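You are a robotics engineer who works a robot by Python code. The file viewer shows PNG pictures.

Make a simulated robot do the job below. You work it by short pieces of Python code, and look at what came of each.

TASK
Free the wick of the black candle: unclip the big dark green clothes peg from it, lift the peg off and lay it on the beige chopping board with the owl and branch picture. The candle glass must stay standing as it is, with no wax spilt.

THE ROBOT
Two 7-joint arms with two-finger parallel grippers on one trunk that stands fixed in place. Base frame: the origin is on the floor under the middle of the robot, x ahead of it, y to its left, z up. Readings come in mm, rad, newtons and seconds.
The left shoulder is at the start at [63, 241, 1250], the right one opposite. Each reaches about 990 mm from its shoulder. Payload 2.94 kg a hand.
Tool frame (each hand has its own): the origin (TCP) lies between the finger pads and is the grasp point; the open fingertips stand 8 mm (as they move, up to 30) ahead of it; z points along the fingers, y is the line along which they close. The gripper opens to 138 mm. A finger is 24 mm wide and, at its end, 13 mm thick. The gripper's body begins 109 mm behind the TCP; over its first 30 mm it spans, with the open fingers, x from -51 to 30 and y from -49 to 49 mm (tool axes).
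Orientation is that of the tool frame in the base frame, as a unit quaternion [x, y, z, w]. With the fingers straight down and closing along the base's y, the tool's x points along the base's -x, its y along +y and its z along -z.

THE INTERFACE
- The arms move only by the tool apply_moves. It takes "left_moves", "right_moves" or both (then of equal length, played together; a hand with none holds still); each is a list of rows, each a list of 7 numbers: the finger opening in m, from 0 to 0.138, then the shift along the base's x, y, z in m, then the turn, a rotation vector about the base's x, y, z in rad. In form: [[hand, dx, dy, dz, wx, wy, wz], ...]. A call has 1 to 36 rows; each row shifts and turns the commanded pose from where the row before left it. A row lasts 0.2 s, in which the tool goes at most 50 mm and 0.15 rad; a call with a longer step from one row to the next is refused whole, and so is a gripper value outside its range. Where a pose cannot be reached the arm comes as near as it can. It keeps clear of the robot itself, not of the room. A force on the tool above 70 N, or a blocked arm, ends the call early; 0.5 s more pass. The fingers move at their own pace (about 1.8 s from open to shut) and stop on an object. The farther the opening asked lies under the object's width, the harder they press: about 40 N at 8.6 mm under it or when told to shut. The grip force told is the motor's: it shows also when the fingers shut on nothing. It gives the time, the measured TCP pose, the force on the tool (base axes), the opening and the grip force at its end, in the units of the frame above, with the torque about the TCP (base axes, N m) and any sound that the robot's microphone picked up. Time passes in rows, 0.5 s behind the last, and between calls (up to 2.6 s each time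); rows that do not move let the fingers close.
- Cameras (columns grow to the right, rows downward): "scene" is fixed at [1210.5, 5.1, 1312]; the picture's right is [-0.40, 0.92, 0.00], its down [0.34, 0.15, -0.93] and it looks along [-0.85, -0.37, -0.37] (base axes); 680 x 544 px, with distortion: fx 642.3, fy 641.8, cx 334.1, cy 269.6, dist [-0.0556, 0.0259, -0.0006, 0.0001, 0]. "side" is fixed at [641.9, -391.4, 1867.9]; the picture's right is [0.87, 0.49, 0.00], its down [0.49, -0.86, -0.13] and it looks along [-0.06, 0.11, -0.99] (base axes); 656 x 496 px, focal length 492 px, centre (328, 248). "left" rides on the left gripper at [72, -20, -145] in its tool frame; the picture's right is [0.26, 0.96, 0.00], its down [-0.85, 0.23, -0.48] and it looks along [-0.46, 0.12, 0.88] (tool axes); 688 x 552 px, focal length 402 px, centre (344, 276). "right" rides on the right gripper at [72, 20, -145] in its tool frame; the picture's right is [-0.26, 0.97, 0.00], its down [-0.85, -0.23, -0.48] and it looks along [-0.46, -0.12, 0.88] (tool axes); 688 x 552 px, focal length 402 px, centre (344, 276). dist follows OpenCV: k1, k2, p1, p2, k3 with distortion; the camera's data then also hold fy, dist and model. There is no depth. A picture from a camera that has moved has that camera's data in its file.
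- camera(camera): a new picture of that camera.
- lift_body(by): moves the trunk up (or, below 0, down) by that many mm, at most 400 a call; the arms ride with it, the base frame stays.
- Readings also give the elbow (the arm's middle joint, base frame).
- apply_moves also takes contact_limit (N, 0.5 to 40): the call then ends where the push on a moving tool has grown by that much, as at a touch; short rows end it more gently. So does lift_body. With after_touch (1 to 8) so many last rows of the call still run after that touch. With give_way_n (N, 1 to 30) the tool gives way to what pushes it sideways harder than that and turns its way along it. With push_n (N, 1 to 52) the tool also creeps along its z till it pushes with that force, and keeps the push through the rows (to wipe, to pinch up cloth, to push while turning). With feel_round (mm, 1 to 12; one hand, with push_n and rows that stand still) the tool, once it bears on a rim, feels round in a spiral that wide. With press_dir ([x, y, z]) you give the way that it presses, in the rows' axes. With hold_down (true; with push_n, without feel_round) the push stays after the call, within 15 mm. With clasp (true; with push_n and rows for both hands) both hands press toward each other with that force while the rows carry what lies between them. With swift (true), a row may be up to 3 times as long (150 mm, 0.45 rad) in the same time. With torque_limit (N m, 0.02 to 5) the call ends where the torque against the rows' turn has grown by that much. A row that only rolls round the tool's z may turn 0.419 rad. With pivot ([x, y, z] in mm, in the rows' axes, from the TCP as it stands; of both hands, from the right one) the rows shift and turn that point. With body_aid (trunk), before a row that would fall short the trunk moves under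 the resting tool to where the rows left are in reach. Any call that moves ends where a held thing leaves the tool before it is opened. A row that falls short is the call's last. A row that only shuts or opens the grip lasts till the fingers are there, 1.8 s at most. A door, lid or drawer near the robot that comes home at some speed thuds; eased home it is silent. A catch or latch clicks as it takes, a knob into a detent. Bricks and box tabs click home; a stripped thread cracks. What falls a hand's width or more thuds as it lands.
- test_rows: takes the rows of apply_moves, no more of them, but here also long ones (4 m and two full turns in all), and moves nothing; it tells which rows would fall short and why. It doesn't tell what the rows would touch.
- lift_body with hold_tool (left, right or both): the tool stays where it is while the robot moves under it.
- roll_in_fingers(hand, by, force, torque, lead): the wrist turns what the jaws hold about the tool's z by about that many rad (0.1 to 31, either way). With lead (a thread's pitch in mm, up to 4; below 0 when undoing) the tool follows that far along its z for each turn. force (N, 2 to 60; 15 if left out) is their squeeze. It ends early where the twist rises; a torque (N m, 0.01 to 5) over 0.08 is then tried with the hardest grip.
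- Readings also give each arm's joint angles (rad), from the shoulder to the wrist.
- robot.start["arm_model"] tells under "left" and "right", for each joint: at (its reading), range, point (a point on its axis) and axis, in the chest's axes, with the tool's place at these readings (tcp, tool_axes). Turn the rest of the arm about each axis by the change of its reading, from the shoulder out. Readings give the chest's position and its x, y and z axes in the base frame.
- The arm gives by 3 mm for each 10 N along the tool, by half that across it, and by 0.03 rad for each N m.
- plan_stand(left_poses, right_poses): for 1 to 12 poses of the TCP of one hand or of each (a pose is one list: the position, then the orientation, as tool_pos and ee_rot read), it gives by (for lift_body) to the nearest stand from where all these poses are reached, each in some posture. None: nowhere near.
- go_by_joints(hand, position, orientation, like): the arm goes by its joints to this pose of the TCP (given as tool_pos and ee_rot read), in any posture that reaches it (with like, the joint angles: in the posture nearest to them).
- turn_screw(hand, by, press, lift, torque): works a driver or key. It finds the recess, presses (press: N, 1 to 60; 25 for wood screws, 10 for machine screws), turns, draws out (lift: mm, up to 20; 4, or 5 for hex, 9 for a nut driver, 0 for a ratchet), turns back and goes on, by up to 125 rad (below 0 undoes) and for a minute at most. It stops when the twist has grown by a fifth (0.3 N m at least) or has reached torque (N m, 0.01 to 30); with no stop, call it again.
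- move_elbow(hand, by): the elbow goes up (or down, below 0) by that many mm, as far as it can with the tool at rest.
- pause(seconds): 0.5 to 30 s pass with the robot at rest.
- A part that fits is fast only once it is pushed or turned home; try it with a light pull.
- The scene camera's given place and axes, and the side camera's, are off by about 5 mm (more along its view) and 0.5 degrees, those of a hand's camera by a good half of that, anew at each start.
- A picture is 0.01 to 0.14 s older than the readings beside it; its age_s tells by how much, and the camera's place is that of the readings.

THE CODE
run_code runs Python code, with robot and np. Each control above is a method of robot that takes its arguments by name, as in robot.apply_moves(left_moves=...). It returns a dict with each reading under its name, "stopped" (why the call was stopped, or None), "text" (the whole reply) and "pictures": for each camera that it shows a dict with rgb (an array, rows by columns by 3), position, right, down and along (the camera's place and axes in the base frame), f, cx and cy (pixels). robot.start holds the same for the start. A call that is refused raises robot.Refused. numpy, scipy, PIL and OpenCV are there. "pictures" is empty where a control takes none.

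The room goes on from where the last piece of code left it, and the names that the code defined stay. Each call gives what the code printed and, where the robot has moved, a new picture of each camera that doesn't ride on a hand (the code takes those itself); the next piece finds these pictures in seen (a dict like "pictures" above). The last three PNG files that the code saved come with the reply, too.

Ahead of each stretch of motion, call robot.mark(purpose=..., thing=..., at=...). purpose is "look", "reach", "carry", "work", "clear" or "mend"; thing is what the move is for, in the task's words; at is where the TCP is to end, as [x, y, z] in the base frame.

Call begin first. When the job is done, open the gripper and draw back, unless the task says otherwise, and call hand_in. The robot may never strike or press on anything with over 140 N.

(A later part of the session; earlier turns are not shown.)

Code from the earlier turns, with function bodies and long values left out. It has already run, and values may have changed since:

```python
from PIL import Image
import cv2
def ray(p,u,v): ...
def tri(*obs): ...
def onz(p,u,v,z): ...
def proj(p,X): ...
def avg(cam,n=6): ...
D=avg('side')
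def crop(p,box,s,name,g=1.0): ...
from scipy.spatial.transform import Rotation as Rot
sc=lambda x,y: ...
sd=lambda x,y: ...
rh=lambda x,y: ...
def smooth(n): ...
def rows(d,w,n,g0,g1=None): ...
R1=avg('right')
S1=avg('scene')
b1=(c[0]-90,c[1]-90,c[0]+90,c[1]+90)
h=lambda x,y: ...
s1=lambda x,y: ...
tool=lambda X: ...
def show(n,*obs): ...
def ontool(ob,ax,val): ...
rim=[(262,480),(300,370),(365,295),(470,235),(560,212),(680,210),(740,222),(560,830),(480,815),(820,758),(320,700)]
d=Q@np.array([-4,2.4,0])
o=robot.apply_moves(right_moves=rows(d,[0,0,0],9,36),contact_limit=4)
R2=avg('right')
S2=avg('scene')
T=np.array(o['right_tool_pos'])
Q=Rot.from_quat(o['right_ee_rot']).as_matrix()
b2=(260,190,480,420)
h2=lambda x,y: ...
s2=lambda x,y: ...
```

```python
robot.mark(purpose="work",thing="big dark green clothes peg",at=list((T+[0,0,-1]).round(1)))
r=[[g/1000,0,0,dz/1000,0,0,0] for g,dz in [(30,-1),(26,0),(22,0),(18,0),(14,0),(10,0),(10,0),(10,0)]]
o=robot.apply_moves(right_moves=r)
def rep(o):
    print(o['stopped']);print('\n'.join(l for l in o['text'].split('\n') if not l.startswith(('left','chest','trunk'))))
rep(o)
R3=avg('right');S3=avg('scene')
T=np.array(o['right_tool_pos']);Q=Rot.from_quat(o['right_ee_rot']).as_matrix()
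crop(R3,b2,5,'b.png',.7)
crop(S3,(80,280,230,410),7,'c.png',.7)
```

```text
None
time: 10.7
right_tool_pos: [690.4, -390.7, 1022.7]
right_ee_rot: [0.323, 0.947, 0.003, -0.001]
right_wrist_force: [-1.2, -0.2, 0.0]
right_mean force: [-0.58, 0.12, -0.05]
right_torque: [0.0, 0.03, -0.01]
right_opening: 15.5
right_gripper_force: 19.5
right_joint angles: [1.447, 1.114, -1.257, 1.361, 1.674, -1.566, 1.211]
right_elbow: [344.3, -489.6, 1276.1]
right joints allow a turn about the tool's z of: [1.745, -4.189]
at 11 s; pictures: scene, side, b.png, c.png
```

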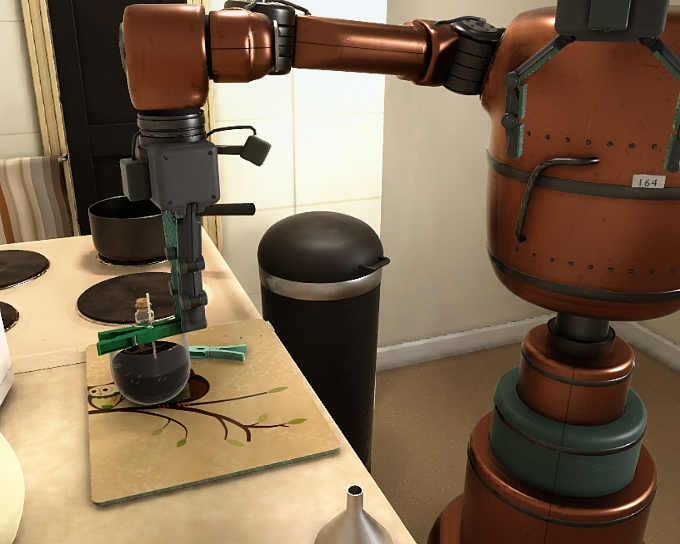

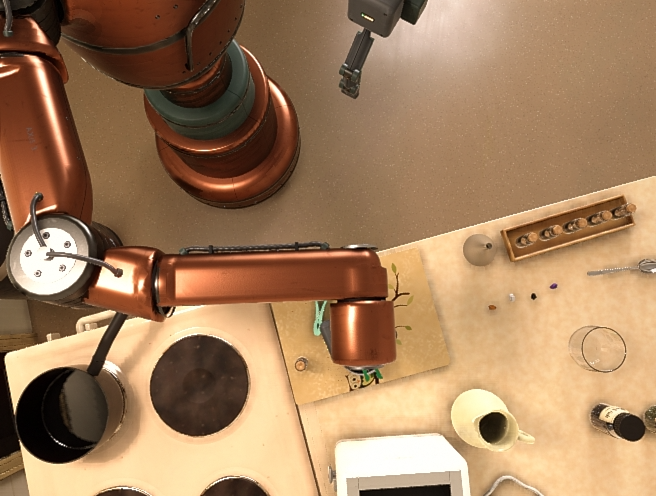

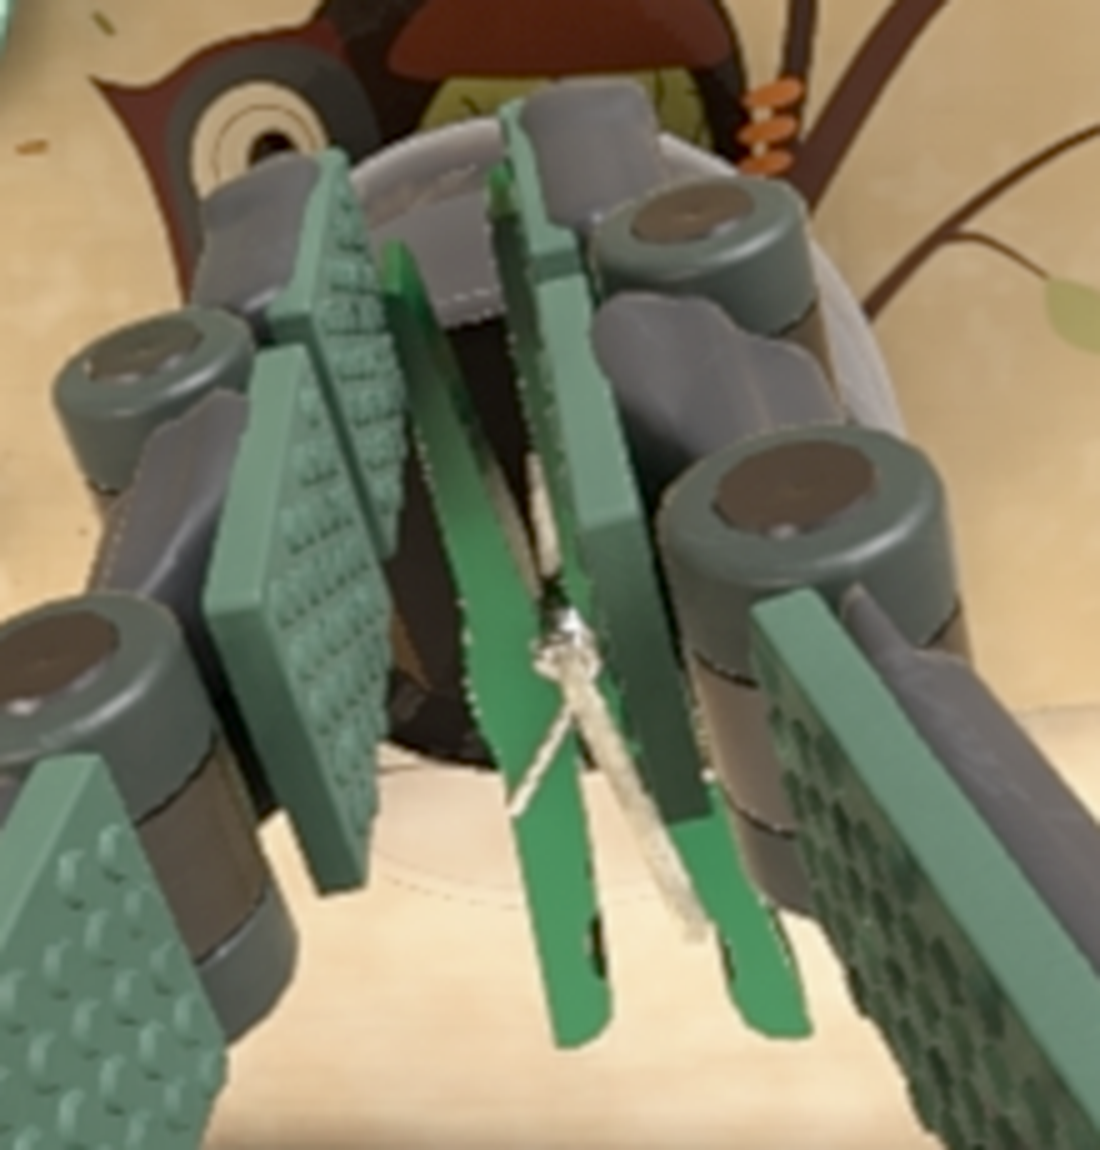

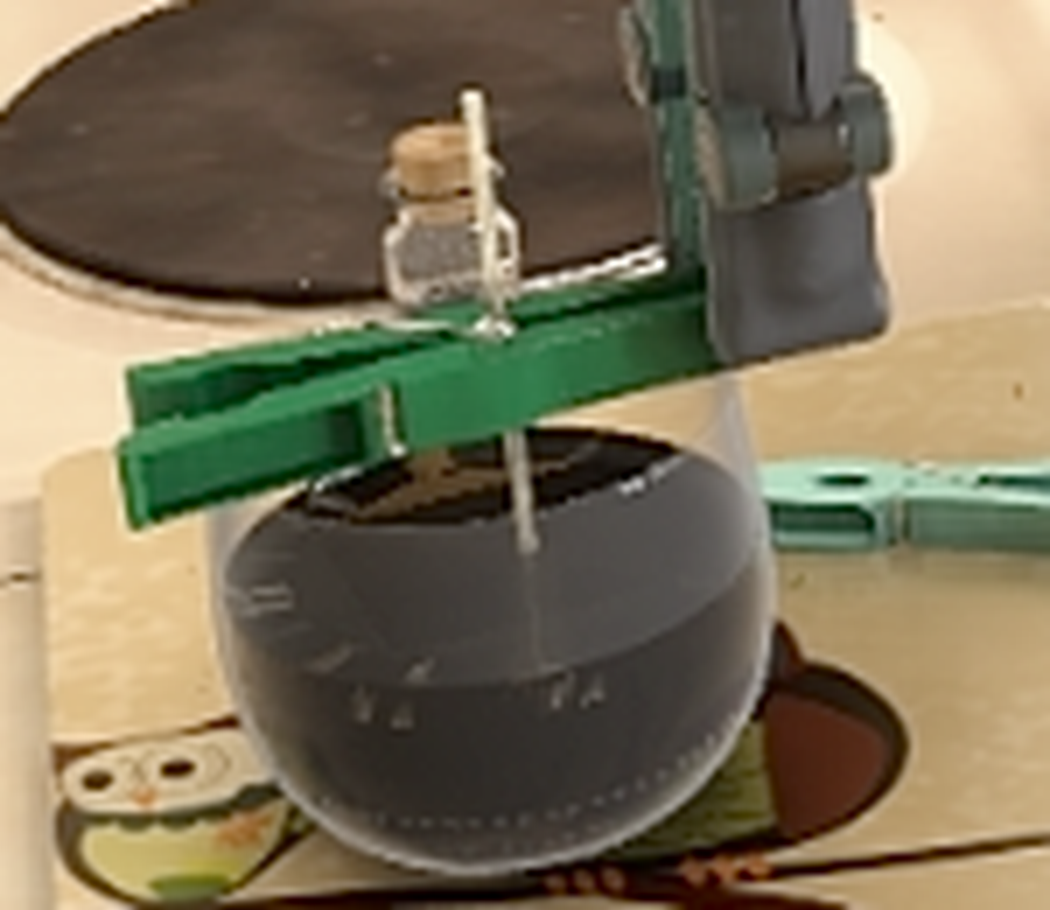

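```python
h3=lambda x,y:(R3,b2[0]+(x+.5)/5-.5,b2[1]+(y+.5)/5-.5)
s3=lambda x,y:(S3,80+(x+.5)/7-.5,280+(y+.5)/7-.5)
c=show('coil',h3(567,660),s3(495,327));w=show('wick',h3(695,928),s3(472,97));show('base',h3(535,455),s3(527,548))
show('jawL',h3(812,1033),s3(122,445));show('jawR',h3(557,1045),s3(128,372))
lean=(w-c)/(w-c)[2];print(lean)
d=np.array([lean[0]*7,lean[1]*7,13])
robot.mark(purpose="work",thing="big dark green clothes peg",at=list((T+[lean[0]*44,lean[1]*44,66]).round(1)))
o=robot.apply_moves(right_moves=rows(d,[0,0,0],5,10),contact_limit=2.5);rep(o)
R4=avg('right');S4=avg('scene')
T=np.array(o['right_tool_pos']);Q=Rot.from_quat(o['right_ee_rot']).as_matrix()
crop(R4,b2,5,'b.png',.7)
crop(S4,(80,280,230,410),7,'c.png',.7)
```

```text
coil [ 726.4 -413.7 1004.8] [2.4, 2.4] tool [-42.6   3.7  17.8]
wick [ 731.7 -408.  1045.6] [2.9, 2.9] tool [-43.2  11.7 -23. ]
base [ 724.7 -413.5  965.7] [2.8, 2.8] tool [-41.3   2.6  56.9]
jawL [ 780.5 -437.  1005. ] [3.4, 3.4] tool [-99.7  18.3  17.4]
jawR [ 759.6 -456.  1003.4] [2.7, 2.7] tool [-94.8  -9.5  18.9]
[0.12990196 0.13970588 1.        ]
None
time: 12.6
right_tool_pos: [689.8, -388.9, 1035.1]
right_ee_rot: [0.323, 0.946, 0.002, -0.001]
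right_wrist_force: [-0.5, 0.4, -0.6]
right_torque: [-0.03, 0.03, -0.03]
right_opening: 15.1
right_gripper_force: 19.2
right_joint angles: [1.463, 1.115, -1.25, 1.361, 1.679, -1.587, 1.215]
right_elbow: [342.8, -492.7, 1284.0]
right joints allow a turn about the tool's z of: [1.745, -4.189]
at 13 s; pictures: scene, side, b.png, c.png
```

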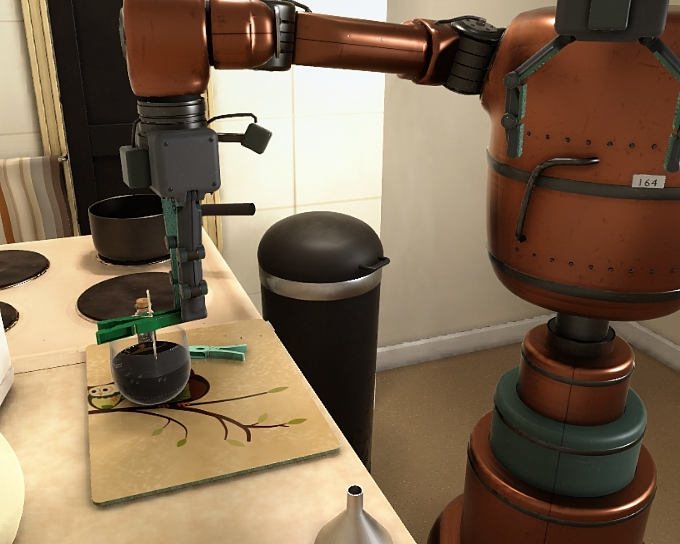

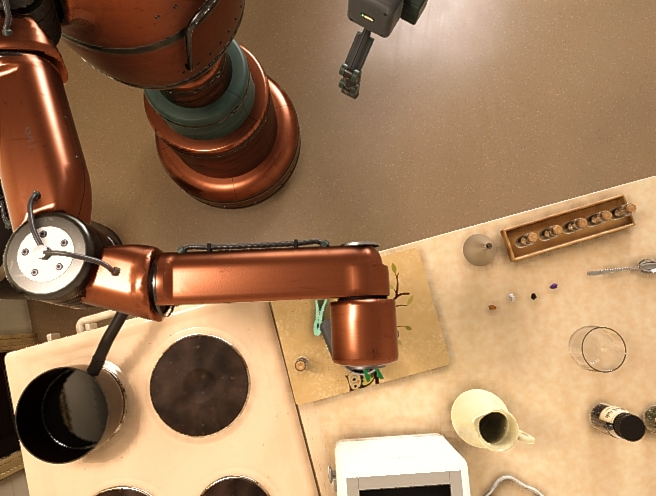

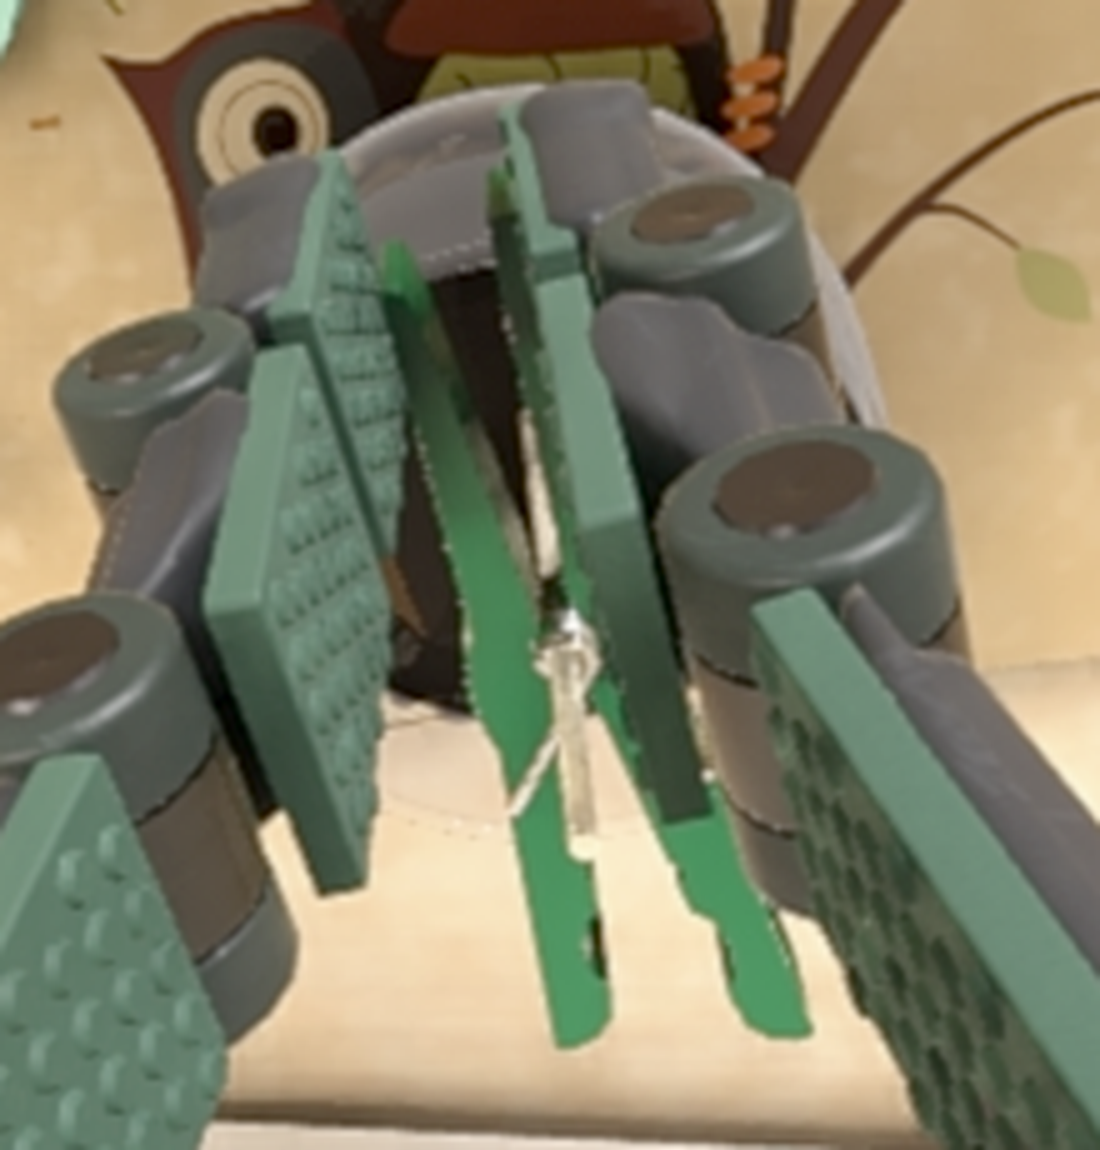

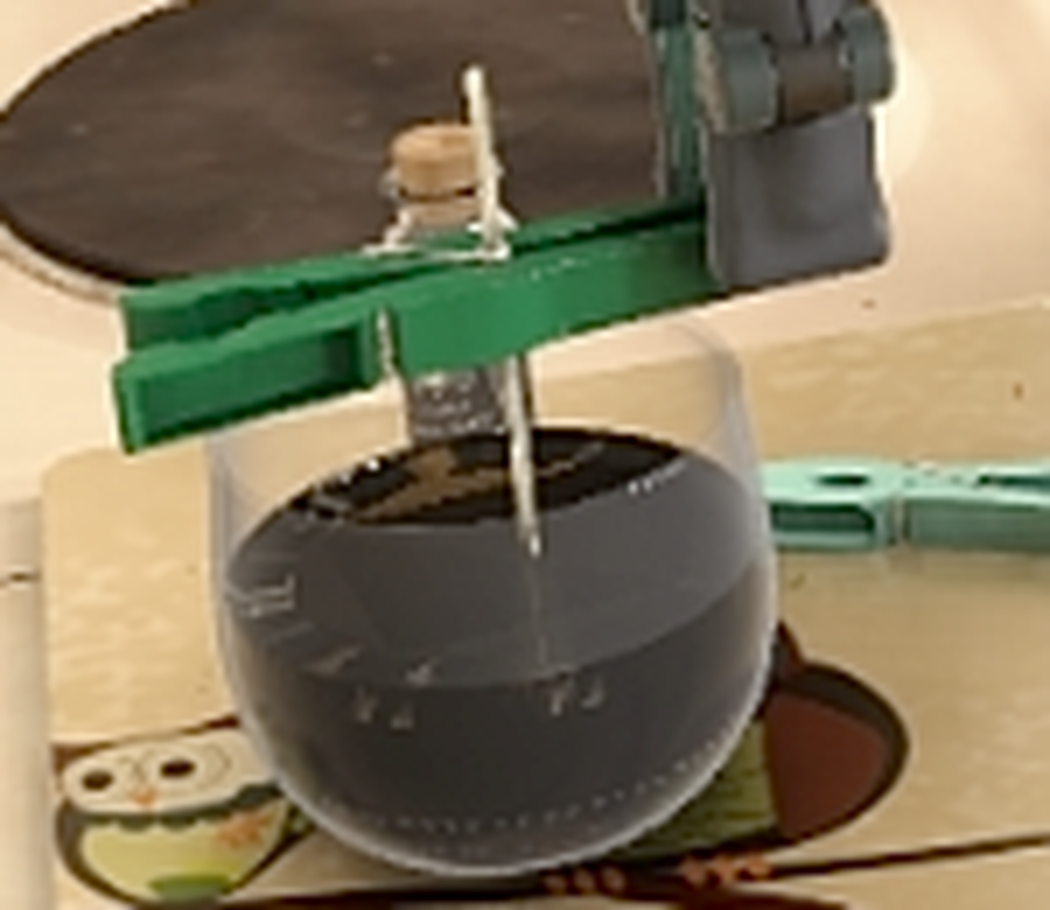

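```python
d=np.array([1.5,1.5,54])
robot.mark(purpose="work",thing="big dark green clothes peg",at=list((T+d).round(1)))
o=robot.apply_moves(right_moves=rows(d,[0,0,0],10,10),contact_limit=2.5);rep(o)
R5=avg('right');S5=avg('scene')
T=np.array(o['right_tool_pos']);Q=Rot.from_quat(o['right_ee_rot']).as_matrix()
Image.fromarray(R5['rgb']).save('a.png')
crop(R5,b2,5,'b.png',.7)
crop(S5,(80,240,230,410),6,'c.png',.7)
```

```text
None
time: 15.6
right_tool_pos: [692.1, -387.1, 1089.3]
right_ee_rot: [0.323, 0.947, 0.003, -0.001]
right_wrist_force: [-0.9, 0.4, 0.3]
right_torque: [0.03, -0.01, 0.01]
right_opening: 15.8
right_gripper_force: 19.3
right_joint angles: [1.534, 1.112, -1.215, 1.319, 1.702, -1.681, 1.203]
right_elbow: [348.7, -483.4, 1303.9]
right joints allow a turn about the tool's z of: [1.745, -4.189]
at 16 s; pictures: scene, side, a.png, b.png, c.png
```

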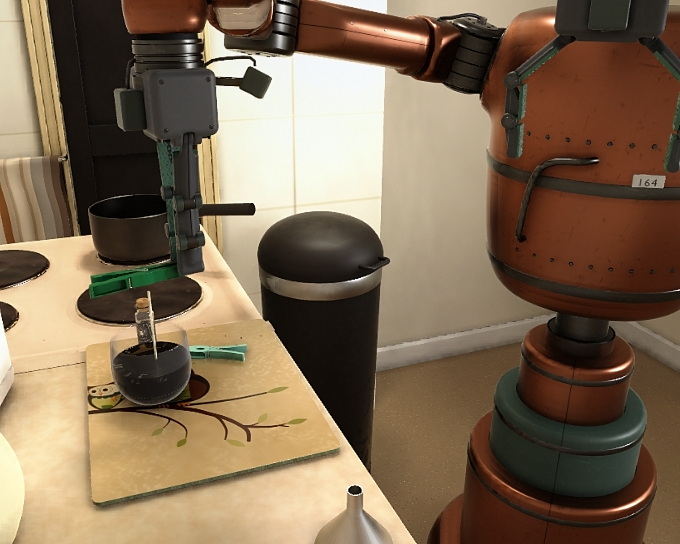

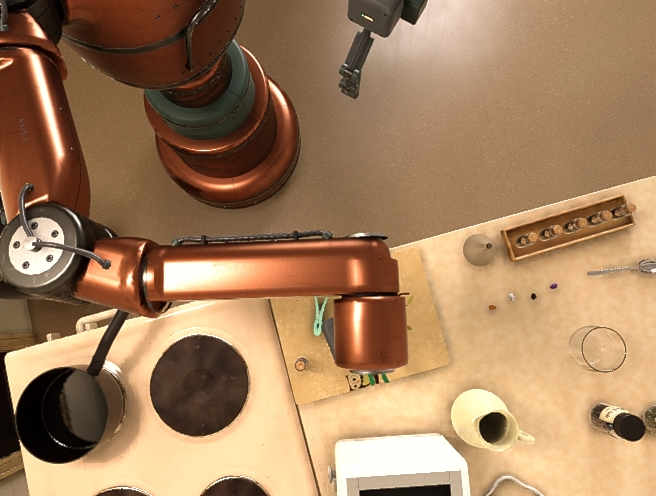

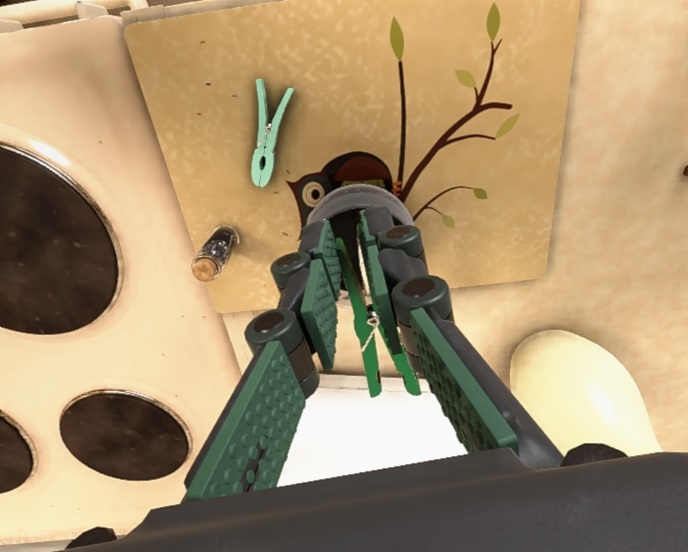

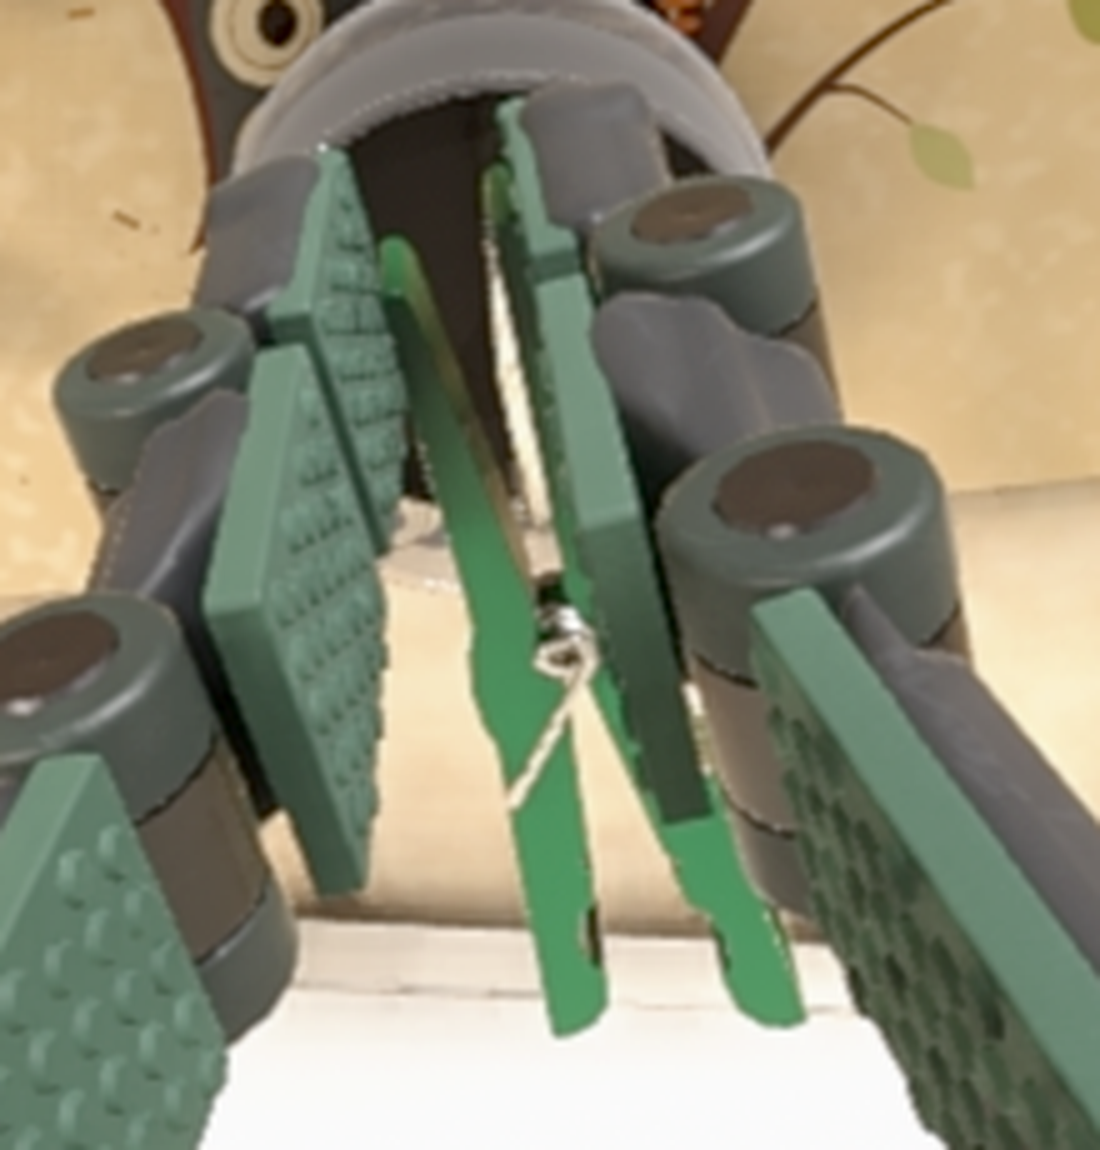

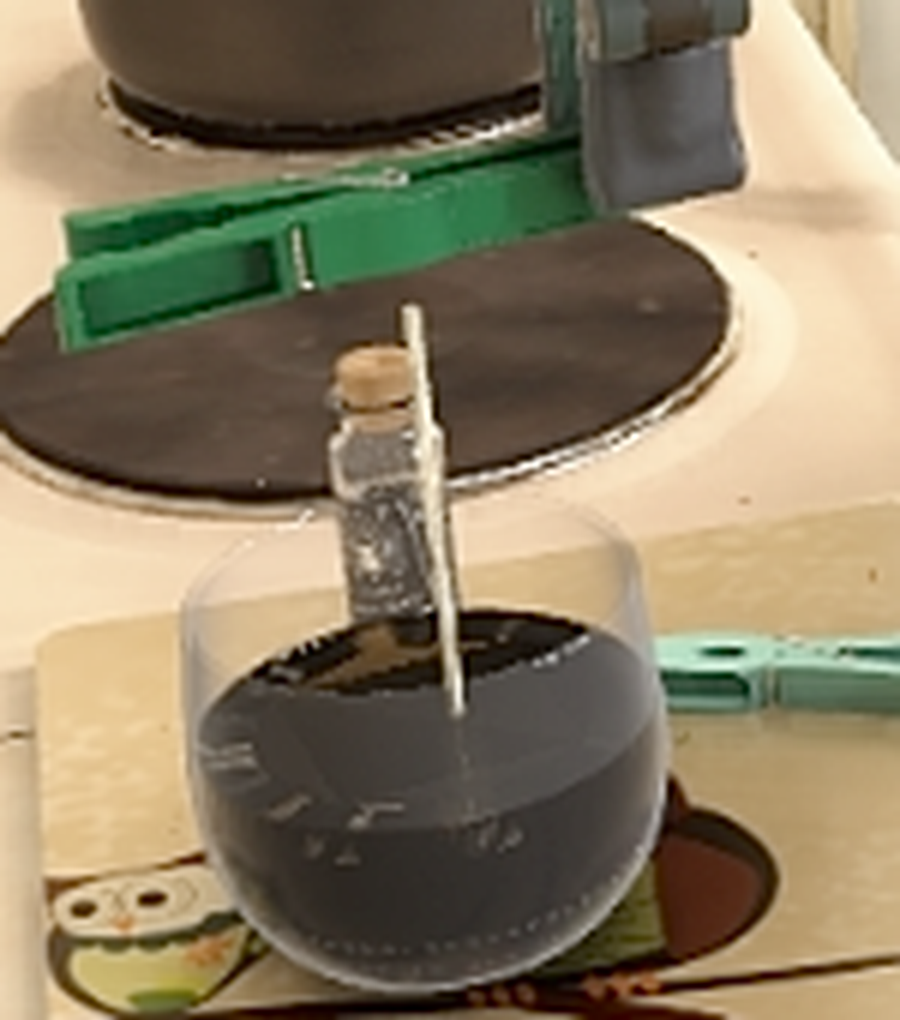

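```python
h5=lambda x,y:(R5,b2[0]+(x+.5)/5-.5,b2[1]+(y+.5)/5-.5)
s5=lambda x,y:(S5,80+(x+.5)/6-.5,240+(y+.5)/6-.5)
show('coil',h5(566,657),s5(393,177));show('jawL',h5(805,1021),s5(58,270));show('jawR',h5(555,1035),s5(65,216))
print('jawL bottom',ontool(s5(63,352),1,18.3),ontool(s5(58,270),1,18.3))
for n,a,b,c in [('leaf1',(396,40),(411,41),(276,390)),('leaf2',(493,21),(514,21),(296,421.5)),('leaf3',(465,77),(482,80),(263,418)),('leaf4',(508,124),(526,129),(235,443)),('leaf5',(480,193),(496,200),(182,442))]:
    show(n,(R5,*a),(R1,*b),(S5,*c))
show('corner',(R5,546,277),(S5,94,503))
print([onz(R5,*q,922).round(0) for q in [(546,277),(578,2),(124,25),(214,313)]])
tgt=np.array([728,-285,957.])
print(robot.test_rows(right_moves=[[.01]+list((tgt-T)*[1,1,0]/1000)+[0,0,0],[.01,0,0,(tgt-T)[2]/1000-.01,0,0,0]])['text'])
im=R5['rgb'].copy()
for x,y in [(5,12),(5,-12),(-100,-15),(-100,15),(0,-50),(0,50)]:
    X=tgt+Q@np.array([x,y,0]);X[2]=922;cv2.circle(im,tuple(int(v) for v in proj(R5,X)),3,(255,0,0),-1)
Image.fromarray(im).save('a.png')
```

```text
coil [ 726.9 -411.1 1070.9] [2.4, 2.4] tool [-42.3   2.2  18.2]
jawL [ 780.9 -434.9 1069.6] [3.4, 3.4] tool [-99.6  16.3  19.4]
jawR [ 760.  -453.6 1068.6] [2.8, 2.8] tool [-94.5 -11.3  20.3]
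jawL bottom [-103.3   18.3   30. ] [-102.1   18.3   15.9]
leaf1 [ 667.7 -296.5  923.3] [1.3, 1.4, 2.4] tool [ 74.   56.  166.6]
leaf2 [ 711.8 -249.5  922.6] [1.5, 1.5, 2.5] tool [ 67.8 120.1 167.6]
leaf3 [ 720.5 -284.2  922.5] [1.1, 1.0, 2.0] tool [ 39.8  98.  167.4]
leaf4 [ 768.3 -287.6  922.3] [1.7, 1.6, 3.2] tool [ -0.2 124.5 167.6]
leaf5 [ 789.5 -335.9  923. ] [1.3, 1.7, 2.8] tool [-46.5  99.2 166.6]
corner [ 892.5 -354.9  922.8] [2.3, 2.3] tool [-139.6  147.1  166.7]
[array([ 891., -353.,  922.]), array([ 747., -208.,  922.]), array([ 518., -398.,  922.]), array([ 675., -564.,  922.])]
every row is in reach
at 16 s; pictures: scene, side, a.png
```

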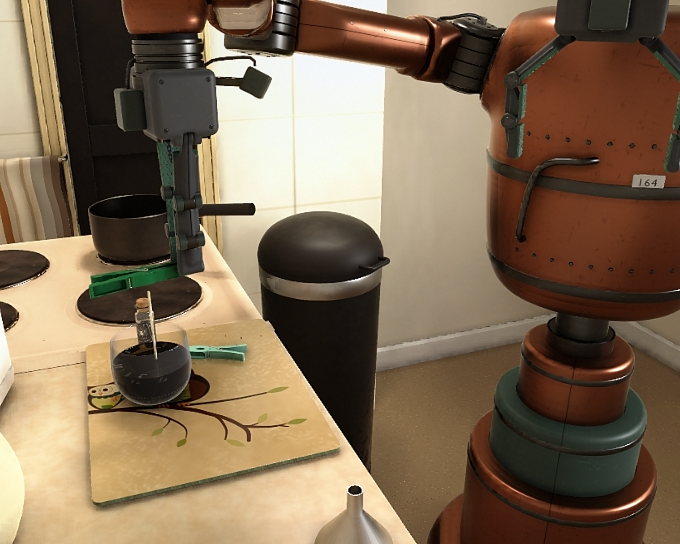

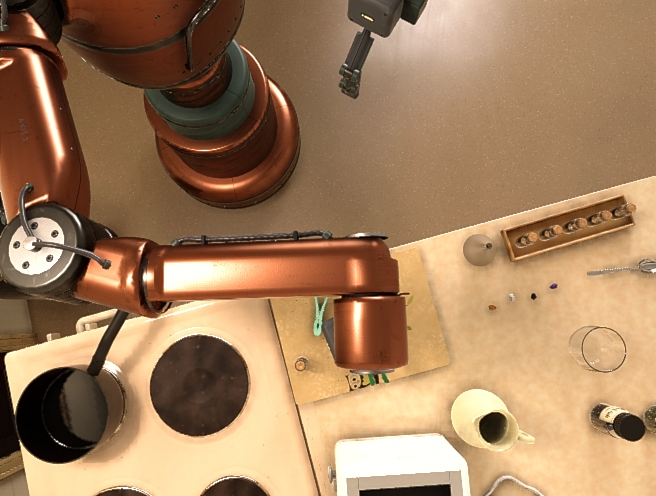

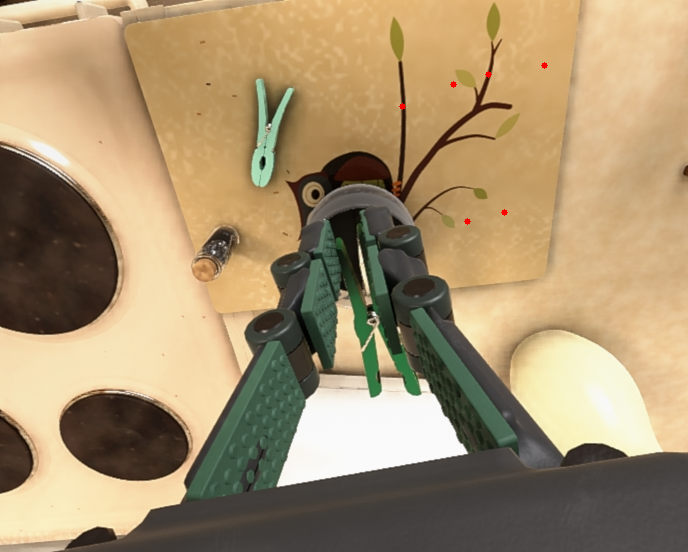

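```python
robot.mark(purpose="carry",thing="big dark green clothes peg",at=[728,-285,953.5])
n=13;t=np.linspace(0,1,n+1)
ss=lambda u:(lambda v:v*v*(3-2*v))(np.clip(u,0,1))
path=np.c_[np.outer(ss(t/.65),(tgt-T)[:2]),ss((t-.27)/.73)*(964-T[2])]
r=[[.01]+list(k/1000)+[0,0,0] for k in np.diff(path,axis=0)]
o=robot.apply_moves(right_moves=r);rep(o)
if o['stopped'] is None:
    o=robot.apply_moves(right_moves=rows([0,0,953.3-o['right_tool_pos'][2]],[0,0,0],6,10),contact_limit=2.5);rep(o)
R6=avg('right');S6=avg('scene')
T=np.array(o['right_tool_pos']);Q=Rot.from_quat(o['right_ee_rot']).as_matrix()
crop(R6,b2,5,'b.png',.7)
crop(S6,(150,360,310,470),7,'c.png',.7)
```

```text
None
time: 18.7
right_tool_pos: [728.3, -285.1, 965.5]
right_ee_rot: [0.323, 0.947, -0.001, 0.001]
right_wrist_force: [0.5, -0.3, -1.0]
right_torque: [0.02, -0.03, 0.0]
right_opening: 15.1
right_gripper_force: 19.6
right_joint angles: [1.447, 0.864, -1.297, 1.239, 1.6, -1.501, 1.321]
right_elbow: [395.1, -419.3, 1247.0]
right joints allow a turn about the tool's z of: [1.571, -4.189]
None
time: 20.1
right_tool_pos: [726.9, -284.9, 953.0]
right_ee_rot: [0.323, 0.947, -0.001, 0.002]
right_wrist_force: [0.3, -0.6, 2.4]
right_torque: [0.0, 0.02, -0.01]
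right_opening: 15.1
right_gripper_force: 19.5
right_joint angles: [1.431, 0.859, -1.299, 1.237, 1.59, -1.487, 1.319]
right_elbow: [392.4, -418.2, 1240.0]
right joints allow a turn about the tool's z of: [1.571, -4.189]
at 20 s; pictures: scene, side, b.png, c.png
```

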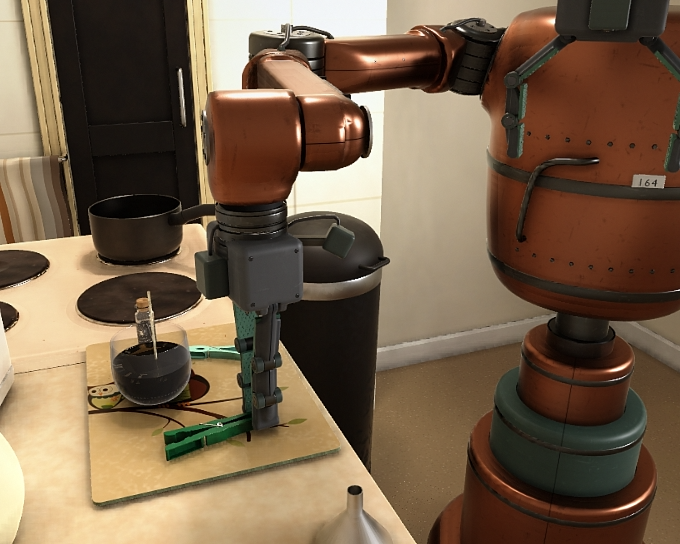

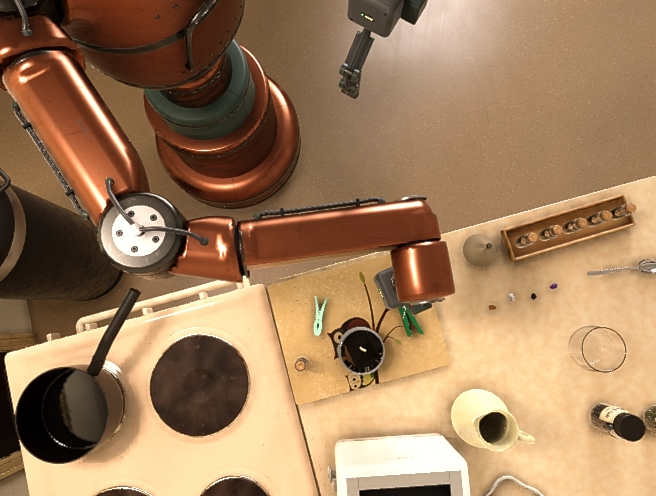

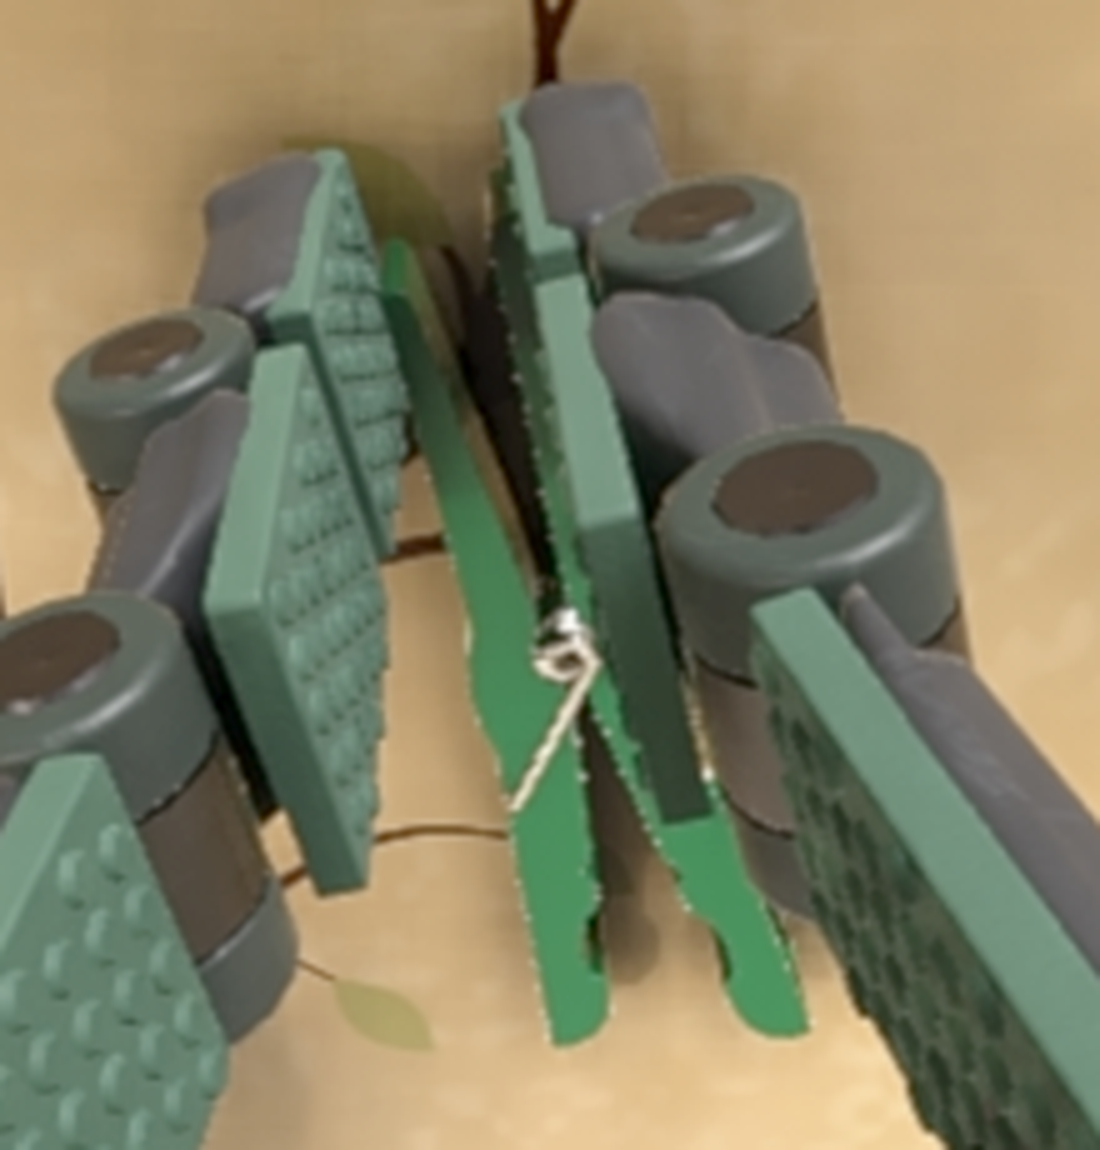

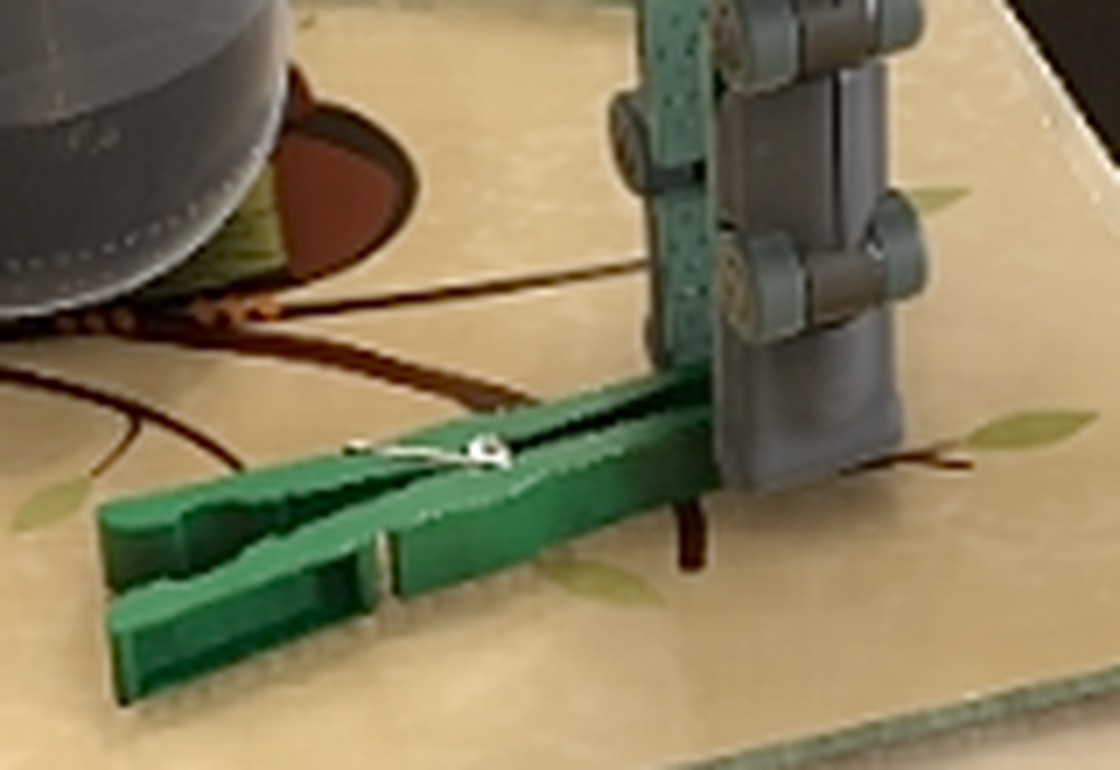

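```python
d=np.array([-70,20,170.])
robot.mark(purpose="clear",thing="big dark green clothes peg",at=list((T+d).round(1)))
r=[[g/1000,0,0,0,0,0,0] for g in (14,18,22,26,33,42)]
n=10;t=np.linspace(0,1,n+1)
path=np.c_[np.outer(ss((t-.2)/.8),d[:2]),ss(t)*d[2]]
gs=[44,44,44,50,65,80,95,110,125,138]
r+=[[g/1000]+list(k/1000)+[0,0,0] for g,k in zip(gs,np.diff(path,axis=0))]
o=robot.apply_moves(right_moves=r);rep(o)
R7=avg('right');S7=avg('scene');D7=avg('side')
Image.fromarray(R7['rgb']).save('a.png')
crop(S7,(70,270,350,510),4,'b.png',.8)
Image.fromarray(np.hstack([D['rgb'][240:420,260:460],D7['rgb'][240:420,260:460]])).resize((1600,720),Image.LANCZOS).save('c.png')
```

```text
None
time: 25.0
right_tool_pos: [656.5, -265.1, 1123.4]
right_ee_rot: [0.323, 0.947, -0.001, 0.0]
right_wrist_force: [-0.1, -0.1, 0.5]
right_torque: [0.01, 0.0, 0.0]
right_opening: 137.5
right_gripper_force: 0.2
right_joint angles: [1.628, 1.058, -1.211, 1.546, 1.77, -1.712, 1.513]
right_elbow: [363.3, -461.4, 1323.8]
right joints allow a turn about the tool's z of: [1.396, -4.538]
at 25 s; pictures: scene, side, a.png, b.png, c.png
```

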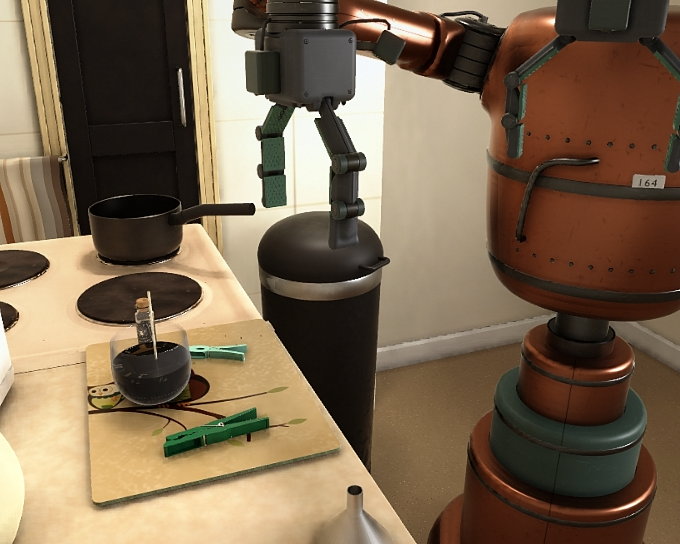

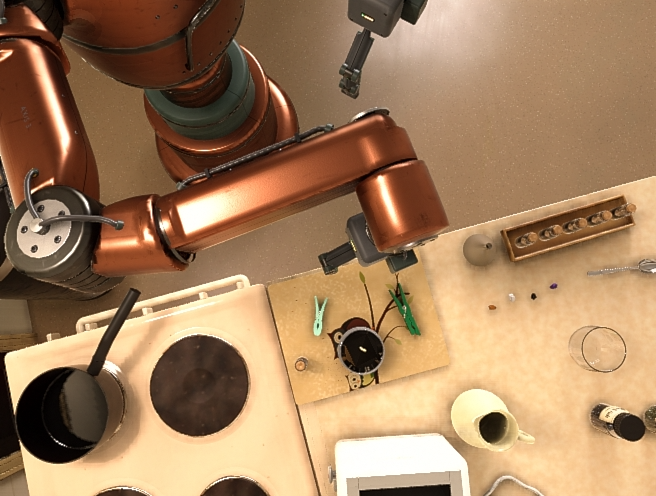

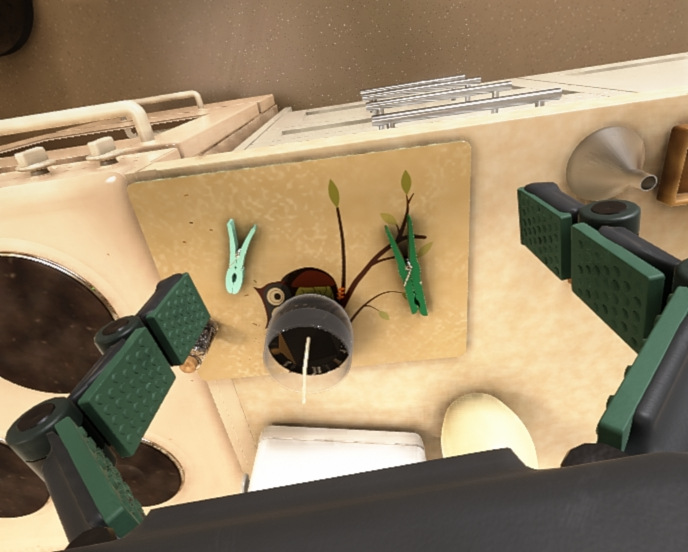

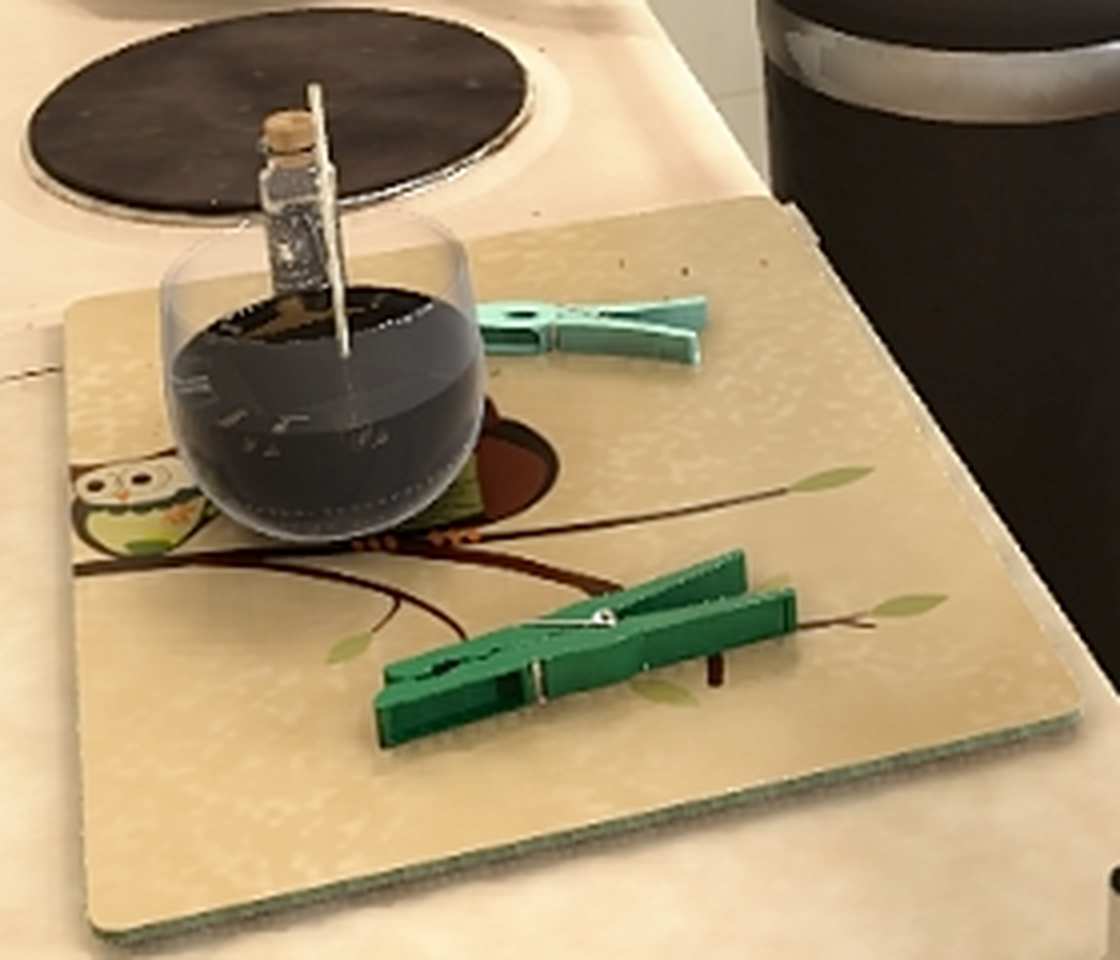

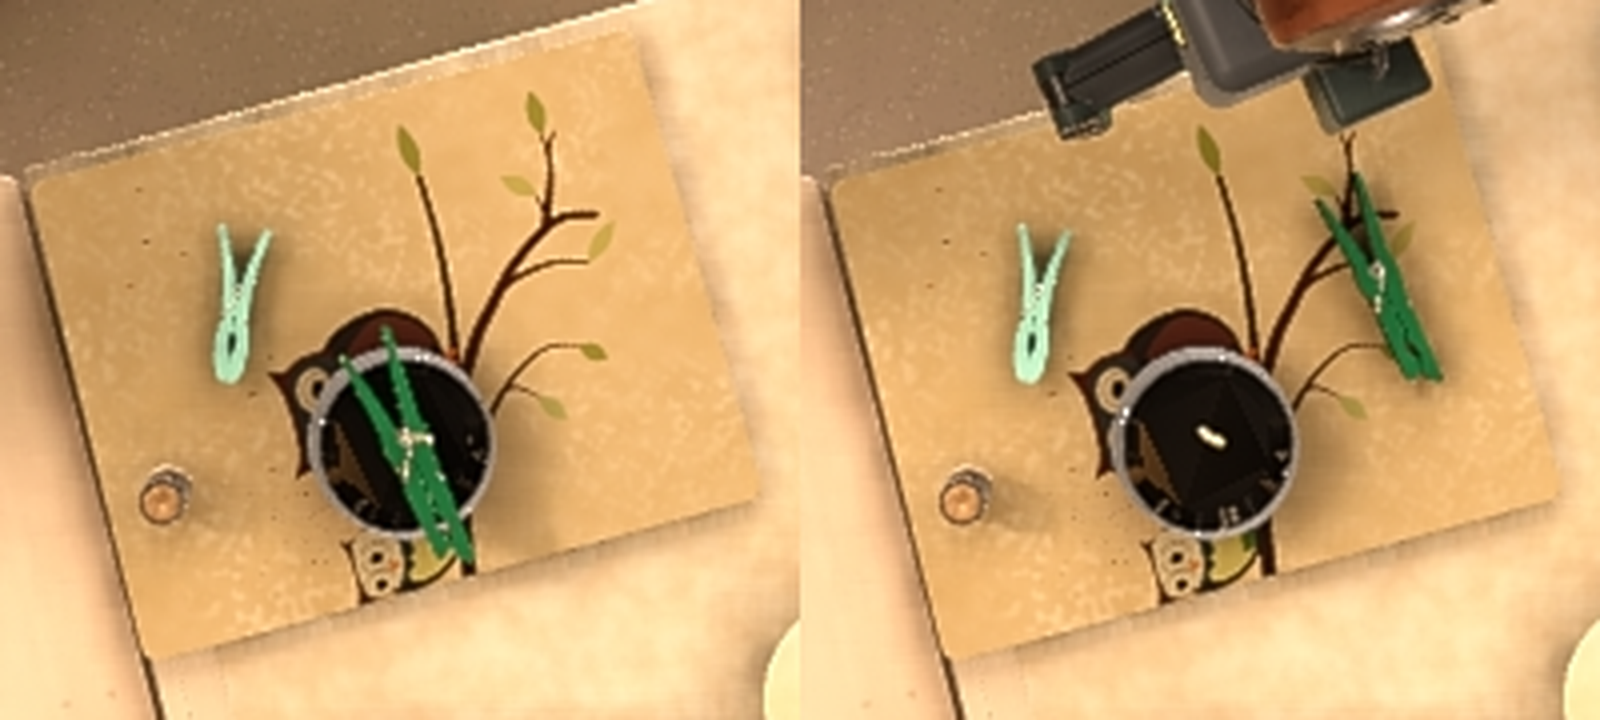

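Request:
hand_in()

```text
Handed in.
```

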